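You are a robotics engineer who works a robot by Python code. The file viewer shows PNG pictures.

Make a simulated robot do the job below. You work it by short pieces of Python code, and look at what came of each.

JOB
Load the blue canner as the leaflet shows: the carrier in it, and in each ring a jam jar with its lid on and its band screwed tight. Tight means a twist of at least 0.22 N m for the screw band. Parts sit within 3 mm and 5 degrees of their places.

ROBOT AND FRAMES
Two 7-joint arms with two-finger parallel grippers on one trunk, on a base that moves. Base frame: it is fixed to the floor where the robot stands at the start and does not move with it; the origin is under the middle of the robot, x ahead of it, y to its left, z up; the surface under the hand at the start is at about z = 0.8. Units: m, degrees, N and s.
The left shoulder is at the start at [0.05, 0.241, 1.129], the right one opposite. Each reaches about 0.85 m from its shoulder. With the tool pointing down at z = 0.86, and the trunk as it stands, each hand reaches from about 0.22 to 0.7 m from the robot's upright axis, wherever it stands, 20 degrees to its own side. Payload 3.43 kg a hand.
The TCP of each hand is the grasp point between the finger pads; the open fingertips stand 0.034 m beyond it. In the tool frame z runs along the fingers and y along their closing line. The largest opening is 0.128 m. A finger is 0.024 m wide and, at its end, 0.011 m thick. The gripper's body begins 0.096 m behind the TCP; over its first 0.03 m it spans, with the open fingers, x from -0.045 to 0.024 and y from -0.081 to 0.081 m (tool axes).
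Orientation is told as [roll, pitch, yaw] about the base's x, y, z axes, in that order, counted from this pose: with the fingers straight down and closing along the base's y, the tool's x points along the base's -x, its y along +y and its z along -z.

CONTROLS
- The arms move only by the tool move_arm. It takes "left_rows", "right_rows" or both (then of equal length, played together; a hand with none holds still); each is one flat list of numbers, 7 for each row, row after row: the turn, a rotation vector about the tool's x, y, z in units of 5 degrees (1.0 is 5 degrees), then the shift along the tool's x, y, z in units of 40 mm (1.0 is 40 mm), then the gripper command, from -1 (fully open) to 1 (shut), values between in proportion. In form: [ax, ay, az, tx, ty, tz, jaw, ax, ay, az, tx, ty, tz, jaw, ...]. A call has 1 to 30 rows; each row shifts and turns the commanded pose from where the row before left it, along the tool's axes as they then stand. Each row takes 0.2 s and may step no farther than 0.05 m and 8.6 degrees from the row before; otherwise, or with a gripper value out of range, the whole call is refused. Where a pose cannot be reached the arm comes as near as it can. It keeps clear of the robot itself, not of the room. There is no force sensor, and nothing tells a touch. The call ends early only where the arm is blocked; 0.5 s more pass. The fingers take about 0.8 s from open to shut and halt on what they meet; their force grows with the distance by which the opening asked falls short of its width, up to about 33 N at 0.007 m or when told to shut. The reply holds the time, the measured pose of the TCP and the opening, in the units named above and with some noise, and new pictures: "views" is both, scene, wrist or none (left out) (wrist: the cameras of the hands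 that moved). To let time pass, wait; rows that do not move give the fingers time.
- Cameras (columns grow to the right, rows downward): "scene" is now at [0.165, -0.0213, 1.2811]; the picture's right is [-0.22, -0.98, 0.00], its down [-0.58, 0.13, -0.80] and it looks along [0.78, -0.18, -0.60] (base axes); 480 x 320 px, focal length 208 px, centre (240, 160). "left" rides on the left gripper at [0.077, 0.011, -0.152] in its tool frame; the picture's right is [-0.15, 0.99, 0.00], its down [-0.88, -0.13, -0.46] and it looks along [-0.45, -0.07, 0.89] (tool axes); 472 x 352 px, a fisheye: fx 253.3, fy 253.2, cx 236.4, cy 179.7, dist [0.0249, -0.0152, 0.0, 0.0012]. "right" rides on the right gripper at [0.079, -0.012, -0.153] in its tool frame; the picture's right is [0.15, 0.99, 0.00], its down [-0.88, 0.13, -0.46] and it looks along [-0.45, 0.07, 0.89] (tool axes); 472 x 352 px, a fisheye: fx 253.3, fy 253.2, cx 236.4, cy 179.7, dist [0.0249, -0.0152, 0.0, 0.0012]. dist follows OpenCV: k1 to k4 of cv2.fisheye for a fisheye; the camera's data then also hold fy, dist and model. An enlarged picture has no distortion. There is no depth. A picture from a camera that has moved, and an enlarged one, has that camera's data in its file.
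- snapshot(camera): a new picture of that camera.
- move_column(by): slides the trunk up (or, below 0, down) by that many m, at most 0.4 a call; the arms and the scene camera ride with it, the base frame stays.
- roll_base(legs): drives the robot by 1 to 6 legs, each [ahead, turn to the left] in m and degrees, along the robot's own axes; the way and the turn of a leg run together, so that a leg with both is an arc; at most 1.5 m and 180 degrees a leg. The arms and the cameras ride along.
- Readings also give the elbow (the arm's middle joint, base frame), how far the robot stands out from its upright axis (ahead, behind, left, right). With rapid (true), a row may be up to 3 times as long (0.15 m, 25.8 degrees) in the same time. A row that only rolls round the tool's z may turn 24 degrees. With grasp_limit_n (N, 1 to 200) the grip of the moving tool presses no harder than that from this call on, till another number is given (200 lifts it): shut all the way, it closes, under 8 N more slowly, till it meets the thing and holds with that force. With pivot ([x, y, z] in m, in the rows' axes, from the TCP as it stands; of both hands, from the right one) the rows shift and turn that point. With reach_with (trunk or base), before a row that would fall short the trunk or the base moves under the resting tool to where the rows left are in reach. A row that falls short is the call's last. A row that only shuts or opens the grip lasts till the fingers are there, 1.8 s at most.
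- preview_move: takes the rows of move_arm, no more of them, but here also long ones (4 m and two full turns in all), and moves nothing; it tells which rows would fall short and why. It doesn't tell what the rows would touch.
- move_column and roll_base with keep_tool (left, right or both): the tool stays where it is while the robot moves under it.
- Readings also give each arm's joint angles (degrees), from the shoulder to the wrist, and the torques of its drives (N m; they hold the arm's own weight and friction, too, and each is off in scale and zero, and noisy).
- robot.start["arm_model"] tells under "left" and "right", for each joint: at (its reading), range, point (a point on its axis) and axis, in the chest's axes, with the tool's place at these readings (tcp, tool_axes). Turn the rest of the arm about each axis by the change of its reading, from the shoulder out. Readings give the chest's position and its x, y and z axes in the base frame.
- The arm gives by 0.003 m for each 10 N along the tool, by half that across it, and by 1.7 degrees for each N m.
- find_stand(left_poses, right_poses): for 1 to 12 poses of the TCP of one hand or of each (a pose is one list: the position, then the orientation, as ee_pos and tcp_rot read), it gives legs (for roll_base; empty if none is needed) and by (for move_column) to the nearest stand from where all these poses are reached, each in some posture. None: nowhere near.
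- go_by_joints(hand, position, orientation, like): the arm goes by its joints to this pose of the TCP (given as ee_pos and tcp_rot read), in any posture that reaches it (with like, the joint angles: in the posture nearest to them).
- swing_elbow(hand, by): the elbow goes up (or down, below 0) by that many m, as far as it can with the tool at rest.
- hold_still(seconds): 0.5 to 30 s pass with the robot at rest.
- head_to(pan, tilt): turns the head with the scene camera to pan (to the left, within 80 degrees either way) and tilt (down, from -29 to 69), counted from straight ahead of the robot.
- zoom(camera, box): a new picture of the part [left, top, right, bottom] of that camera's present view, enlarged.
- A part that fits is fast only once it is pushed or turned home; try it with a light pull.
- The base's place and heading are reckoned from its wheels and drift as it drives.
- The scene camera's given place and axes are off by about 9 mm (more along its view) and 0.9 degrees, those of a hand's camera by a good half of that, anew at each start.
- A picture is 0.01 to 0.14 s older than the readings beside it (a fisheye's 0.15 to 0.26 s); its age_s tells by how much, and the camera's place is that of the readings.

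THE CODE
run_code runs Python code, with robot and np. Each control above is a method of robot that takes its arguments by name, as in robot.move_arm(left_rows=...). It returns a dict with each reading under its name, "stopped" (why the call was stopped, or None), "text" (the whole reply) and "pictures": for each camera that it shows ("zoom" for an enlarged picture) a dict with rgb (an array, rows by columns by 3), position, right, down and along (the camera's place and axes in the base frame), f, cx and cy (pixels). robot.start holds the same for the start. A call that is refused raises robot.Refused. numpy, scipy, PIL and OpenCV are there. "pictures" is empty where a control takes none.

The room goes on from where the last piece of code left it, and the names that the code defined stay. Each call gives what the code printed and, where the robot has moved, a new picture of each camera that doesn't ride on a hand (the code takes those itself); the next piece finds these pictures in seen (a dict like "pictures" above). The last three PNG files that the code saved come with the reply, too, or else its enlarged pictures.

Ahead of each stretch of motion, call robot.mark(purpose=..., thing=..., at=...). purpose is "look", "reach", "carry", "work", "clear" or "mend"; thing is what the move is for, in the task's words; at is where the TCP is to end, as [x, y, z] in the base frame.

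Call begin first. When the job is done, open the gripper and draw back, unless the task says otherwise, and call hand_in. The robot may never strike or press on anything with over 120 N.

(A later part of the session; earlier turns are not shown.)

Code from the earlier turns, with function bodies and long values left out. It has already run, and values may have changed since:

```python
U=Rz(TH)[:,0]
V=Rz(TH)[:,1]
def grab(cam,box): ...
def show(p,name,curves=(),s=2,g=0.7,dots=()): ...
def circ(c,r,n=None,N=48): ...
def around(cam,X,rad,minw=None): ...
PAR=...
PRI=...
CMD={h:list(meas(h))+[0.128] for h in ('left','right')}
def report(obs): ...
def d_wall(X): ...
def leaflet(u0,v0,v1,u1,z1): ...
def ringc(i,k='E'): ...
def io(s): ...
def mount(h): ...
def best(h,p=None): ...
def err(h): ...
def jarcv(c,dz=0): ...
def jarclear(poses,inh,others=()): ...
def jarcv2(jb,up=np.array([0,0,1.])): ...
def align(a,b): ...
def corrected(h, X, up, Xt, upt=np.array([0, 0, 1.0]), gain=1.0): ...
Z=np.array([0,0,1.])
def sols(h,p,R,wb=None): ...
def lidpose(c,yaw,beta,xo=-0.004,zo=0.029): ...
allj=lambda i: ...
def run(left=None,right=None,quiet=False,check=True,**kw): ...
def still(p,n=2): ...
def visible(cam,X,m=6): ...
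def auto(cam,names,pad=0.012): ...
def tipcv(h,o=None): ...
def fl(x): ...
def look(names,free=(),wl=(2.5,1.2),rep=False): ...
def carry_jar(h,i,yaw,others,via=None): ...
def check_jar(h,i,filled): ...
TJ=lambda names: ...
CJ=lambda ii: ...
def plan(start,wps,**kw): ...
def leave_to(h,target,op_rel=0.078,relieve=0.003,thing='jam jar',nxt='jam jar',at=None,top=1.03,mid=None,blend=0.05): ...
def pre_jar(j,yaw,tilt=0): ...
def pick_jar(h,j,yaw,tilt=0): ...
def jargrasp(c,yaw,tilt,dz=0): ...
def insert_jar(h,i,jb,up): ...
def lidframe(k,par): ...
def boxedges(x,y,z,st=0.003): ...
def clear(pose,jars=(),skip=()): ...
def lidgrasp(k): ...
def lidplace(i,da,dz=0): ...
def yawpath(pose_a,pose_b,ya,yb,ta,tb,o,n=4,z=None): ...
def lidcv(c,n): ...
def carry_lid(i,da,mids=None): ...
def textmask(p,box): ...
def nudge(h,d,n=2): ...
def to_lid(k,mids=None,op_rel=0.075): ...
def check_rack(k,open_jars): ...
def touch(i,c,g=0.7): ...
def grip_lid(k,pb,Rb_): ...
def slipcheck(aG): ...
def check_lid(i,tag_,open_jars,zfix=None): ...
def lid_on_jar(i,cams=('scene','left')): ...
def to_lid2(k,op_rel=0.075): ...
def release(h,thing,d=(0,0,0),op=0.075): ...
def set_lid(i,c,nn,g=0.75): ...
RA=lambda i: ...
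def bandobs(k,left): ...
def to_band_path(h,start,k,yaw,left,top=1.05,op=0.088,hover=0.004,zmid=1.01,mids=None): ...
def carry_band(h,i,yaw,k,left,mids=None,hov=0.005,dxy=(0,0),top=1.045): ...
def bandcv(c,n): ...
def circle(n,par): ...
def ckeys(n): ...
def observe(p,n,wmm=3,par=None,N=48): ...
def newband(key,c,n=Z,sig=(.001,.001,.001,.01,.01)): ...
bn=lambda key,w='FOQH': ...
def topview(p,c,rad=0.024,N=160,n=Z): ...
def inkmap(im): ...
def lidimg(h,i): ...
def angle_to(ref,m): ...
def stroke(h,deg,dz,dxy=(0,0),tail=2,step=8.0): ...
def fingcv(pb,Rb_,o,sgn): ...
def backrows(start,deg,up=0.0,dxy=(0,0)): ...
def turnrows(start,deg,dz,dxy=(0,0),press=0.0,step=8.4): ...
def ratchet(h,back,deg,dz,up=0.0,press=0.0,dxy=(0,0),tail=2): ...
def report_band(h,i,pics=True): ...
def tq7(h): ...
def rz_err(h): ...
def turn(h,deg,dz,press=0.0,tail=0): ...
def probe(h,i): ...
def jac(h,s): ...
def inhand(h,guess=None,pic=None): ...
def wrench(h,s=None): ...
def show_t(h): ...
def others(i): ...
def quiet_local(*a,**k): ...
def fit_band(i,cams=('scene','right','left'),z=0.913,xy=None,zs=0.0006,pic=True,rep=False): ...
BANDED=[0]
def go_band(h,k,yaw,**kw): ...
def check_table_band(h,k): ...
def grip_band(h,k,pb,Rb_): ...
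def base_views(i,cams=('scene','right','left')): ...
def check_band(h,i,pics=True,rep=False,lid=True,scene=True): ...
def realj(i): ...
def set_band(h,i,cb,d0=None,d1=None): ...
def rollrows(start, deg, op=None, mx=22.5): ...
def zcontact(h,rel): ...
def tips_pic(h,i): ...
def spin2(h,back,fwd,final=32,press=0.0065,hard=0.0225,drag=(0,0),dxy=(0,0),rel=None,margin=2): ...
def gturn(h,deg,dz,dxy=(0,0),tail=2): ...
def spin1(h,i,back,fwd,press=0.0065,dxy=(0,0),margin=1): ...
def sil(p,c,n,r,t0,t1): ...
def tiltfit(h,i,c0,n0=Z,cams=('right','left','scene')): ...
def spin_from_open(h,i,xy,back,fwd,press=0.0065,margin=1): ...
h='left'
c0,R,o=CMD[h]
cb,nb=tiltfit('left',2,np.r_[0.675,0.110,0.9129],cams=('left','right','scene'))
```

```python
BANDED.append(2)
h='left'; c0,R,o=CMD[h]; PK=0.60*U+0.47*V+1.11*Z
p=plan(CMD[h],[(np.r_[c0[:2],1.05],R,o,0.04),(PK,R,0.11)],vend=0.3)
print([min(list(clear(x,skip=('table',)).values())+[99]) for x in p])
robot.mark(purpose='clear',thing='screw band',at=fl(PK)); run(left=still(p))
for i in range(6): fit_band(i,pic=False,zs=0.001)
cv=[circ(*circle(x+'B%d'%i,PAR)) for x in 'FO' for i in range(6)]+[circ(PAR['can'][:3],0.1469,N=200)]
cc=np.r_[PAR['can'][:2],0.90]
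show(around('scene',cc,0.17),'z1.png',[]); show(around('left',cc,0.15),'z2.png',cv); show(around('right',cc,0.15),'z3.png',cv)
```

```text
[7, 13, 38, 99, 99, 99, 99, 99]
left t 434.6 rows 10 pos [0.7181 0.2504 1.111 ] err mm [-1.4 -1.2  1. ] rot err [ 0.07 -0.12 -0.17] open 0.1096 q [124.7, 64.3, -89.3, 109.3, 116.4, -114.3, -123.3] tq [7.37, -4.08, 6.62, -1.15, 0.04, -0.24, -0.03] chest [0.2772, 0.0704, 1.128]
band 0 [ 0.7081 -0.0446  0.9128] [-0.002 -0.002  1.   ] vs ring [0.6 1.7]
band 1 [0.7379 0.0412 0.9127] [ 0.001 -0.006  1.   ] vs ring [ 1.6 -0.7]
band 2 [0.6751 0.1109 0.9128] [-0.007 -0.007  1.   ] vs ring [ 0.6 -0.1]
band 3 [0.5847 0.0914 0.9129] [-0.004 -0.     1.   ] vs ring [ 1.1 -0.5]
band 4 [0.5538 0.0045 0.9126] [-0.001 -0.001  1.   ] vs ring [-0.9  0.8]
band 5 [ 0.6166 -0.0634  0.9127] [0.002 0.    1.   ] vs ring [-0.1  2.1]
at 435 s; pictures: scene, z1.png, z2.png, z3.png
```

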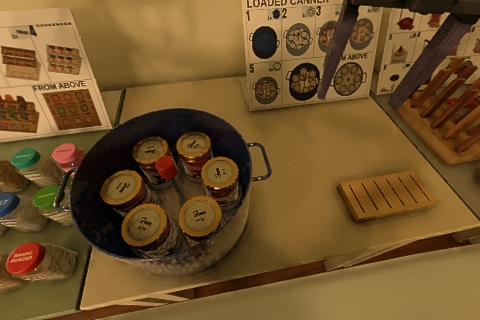

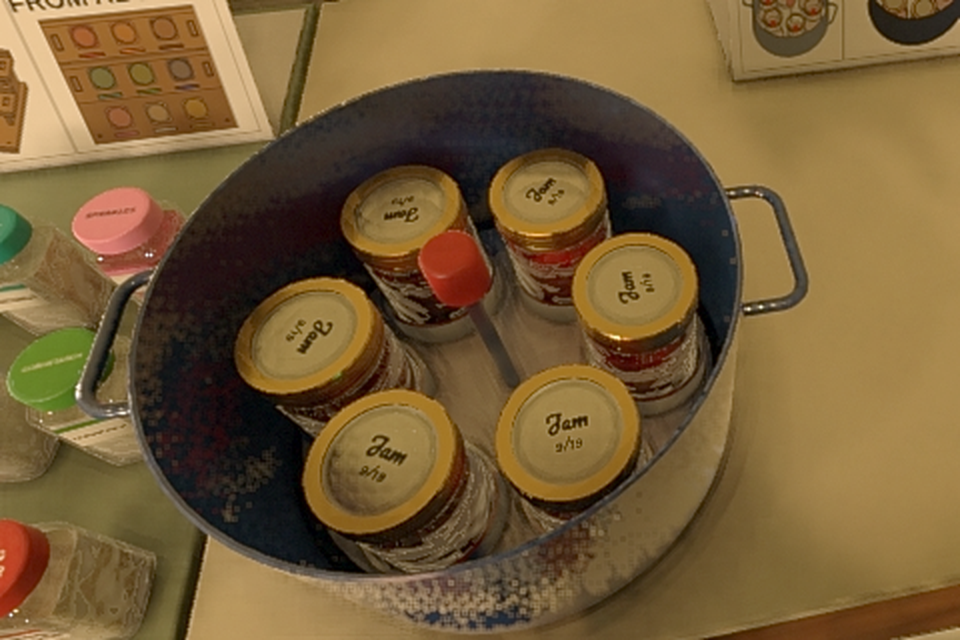

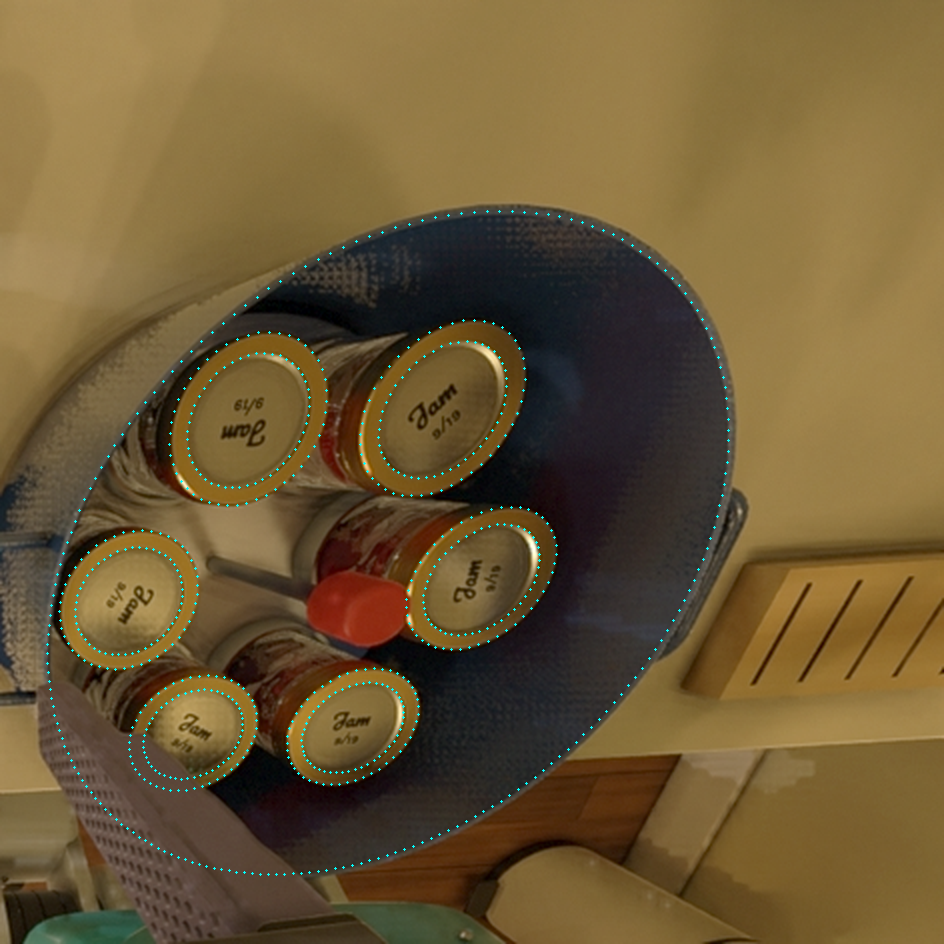

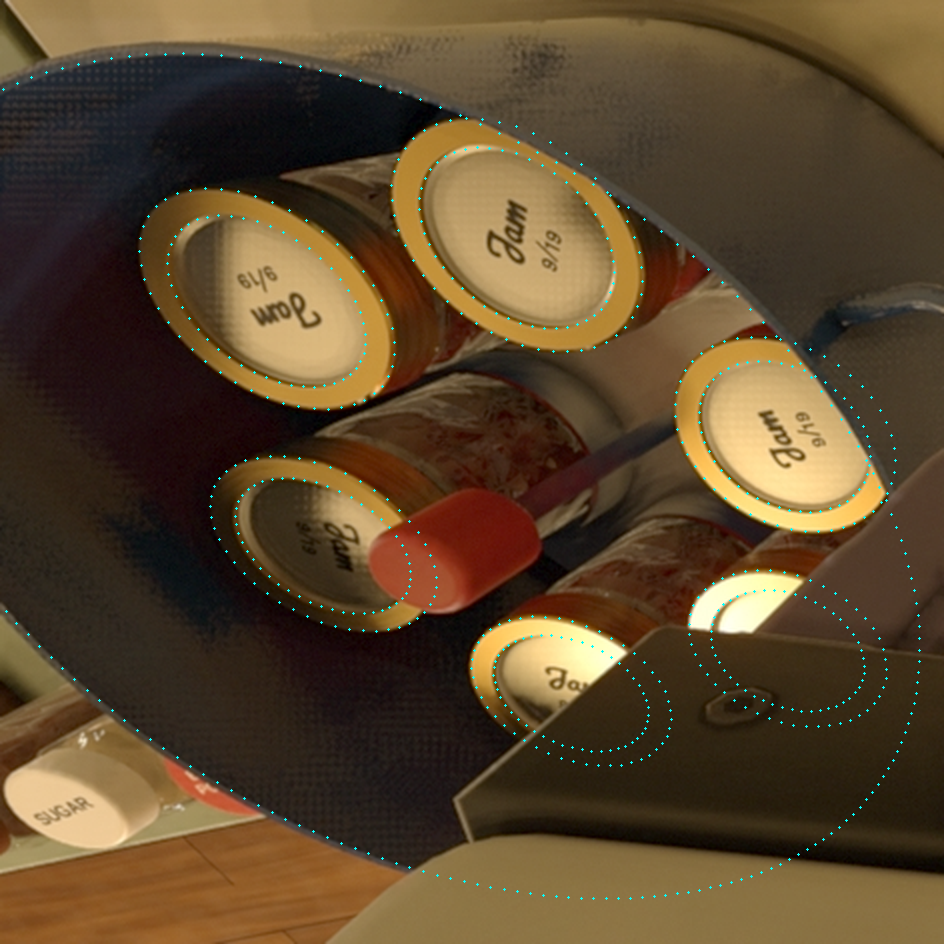

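```python
cams=('scene','left','right'); base=[]
for c_ in cams: base+=auto(c_,' '.join('OB%d QB%d'%(k,k) for k in range(6)))
can0=PAR['can'].copy(); car0=PAR['carF'].copy(); print('carF',car0,'can',can0)
PRI['can']=(can0.copy(),np.array([.003,.003,.0005,.0005])); sig=np.full(len(car0),1e-4); sig[:3]=[.003,.003,.03]; PRI['carF']=(car0.copy(),sig)
vw=base+sum([auto(c_,'can') for c_ in cams],[])+auto('scene','r0F r1F r2F r3F r5F')+auto('left','r4F r5F r0F')+auto('right','r2F r3F')
ob=quiet_local(vw,['can','carF'],wl=(2.0,1.2,0.8),rep=False); report([o_ for o_ in ob if o_[1][0] in 'cio'])
print('canner',PAR['can'],'carrier',PAR['carF'],'offset mm',(PAR['carF'][:2]-PAR['can'][:2])*1000,'yaw change',np.degrees(PAR['carF'][2]-car0[2]))
print([np.round((PAR['LB%d'%i][:2]-ringc(i,'F')[:2])*1000,1) for i in range(6)])
kn=[circ(np.r_[PAR['carF'][:2],z],0.015) for z in (0.968,0.945)]; rg=[circ(*circle(x+'%dF'%i,PAR)) for x in 'io' for i in range(6)]
show(around('scene',np.r_[PAR['can'][:2],0.87],0.095),'z1.png',kn+rg); show(around('left',np.r_[PAR['can'][:2],0.89],0.075),'z2.png',kn+rg)
show(grab('scene',[235,0,400,115]),'z3.png',[])
```

```text
carF [ 0.6455  0.0228 -0.8401  0.0035] can [0.6453 0.0238 0.9601 0.1469]
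s2 can 75 0.24/0.40 | l2 can 61 0.06/0.63 | r2 can 16 -0.02/0.27 | s2 i0F 6 -0.08/0.19 | s2 o0F 10 -0.10/0.33 | s2 i1F 15 -0.02/0.33 | s2 o1F 15 -0.15/0.24 | s2 i2F 16 0.19/0.51 | s2 o2F 21 -0.07/0.29 | s2 i3F 24 -0.42/0.52 | s2 o3F 25 -0.03/0.18 | s2 i5F 14 0.02/0.51 | s2 o5F 17 0.04/0.13 | l2 i4F 18 0.01/0.13 | l2 o4F 6 -0.25/0.25 | l2 i5F 12 0.19/0.21 | l2 o5F 11 -0.22/0.24 | l2 i0F 7 0.13/0.23 | l2 o0F 16 -0.06/0.31 | r2 i2F 14 0.10/0.31 | r2 o2F 18 0.07/0.19 | r2 i3F 13 -0.48/0.49 | r2 o3F 17 -0.29/0.37 | 
canner [0.645  0.0236 0.96   0.147 ] carrier [ 0.6456  0.0229 -0.8422  0.0035] offset mm [ 0.6519 -0.7141] yaw change -0.12210322164823778
[array([0.7, 1.7]), array([ 1.4, -0.6]), array([ 0.4, -0.1]), array([ 0.9, -0.7]), array([-0.9,  0.5]), array([0. , 1.9])]
at 435 s; pictures: z1.png, z2.png, z3.png
```

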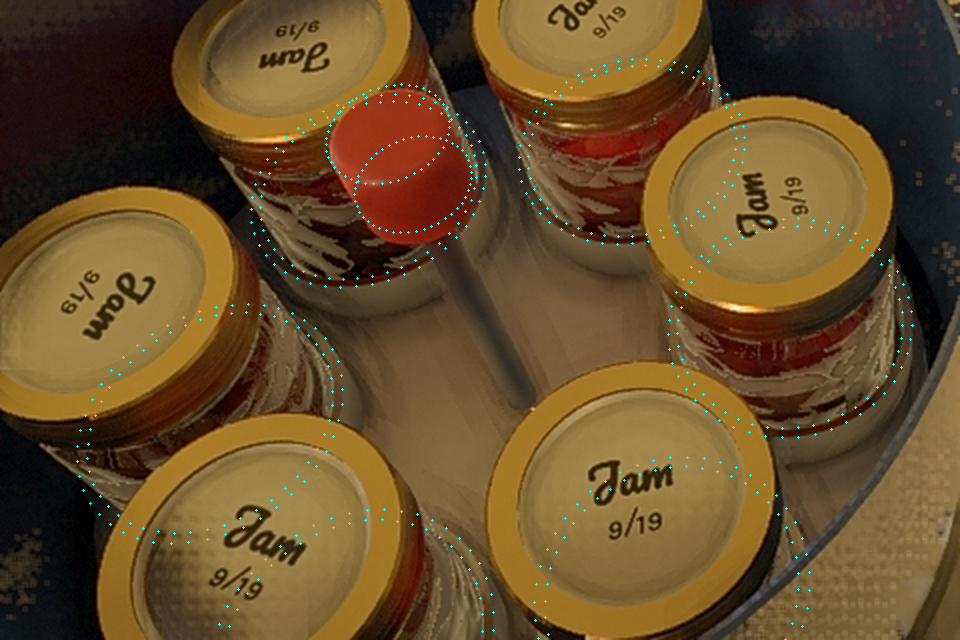

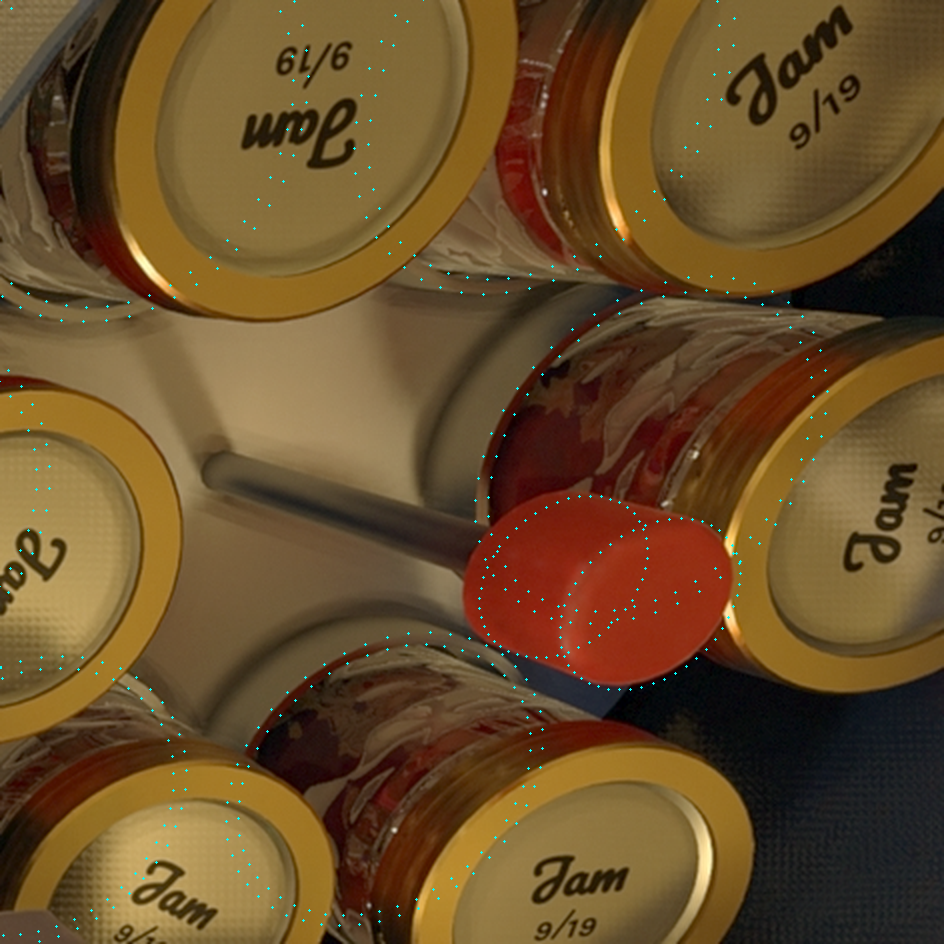

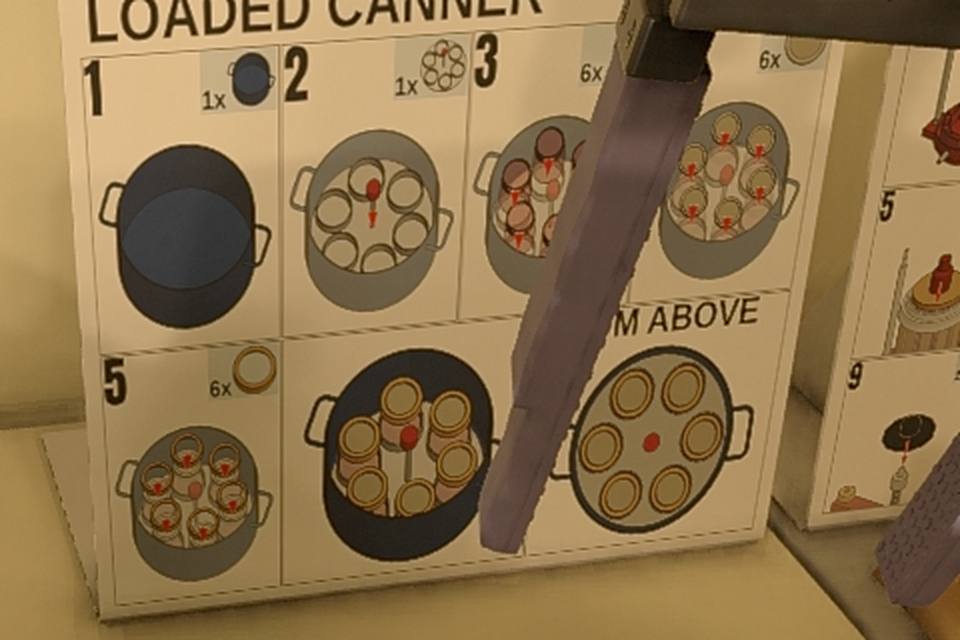

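Request:
hand_in()

```text
Handed in.
```

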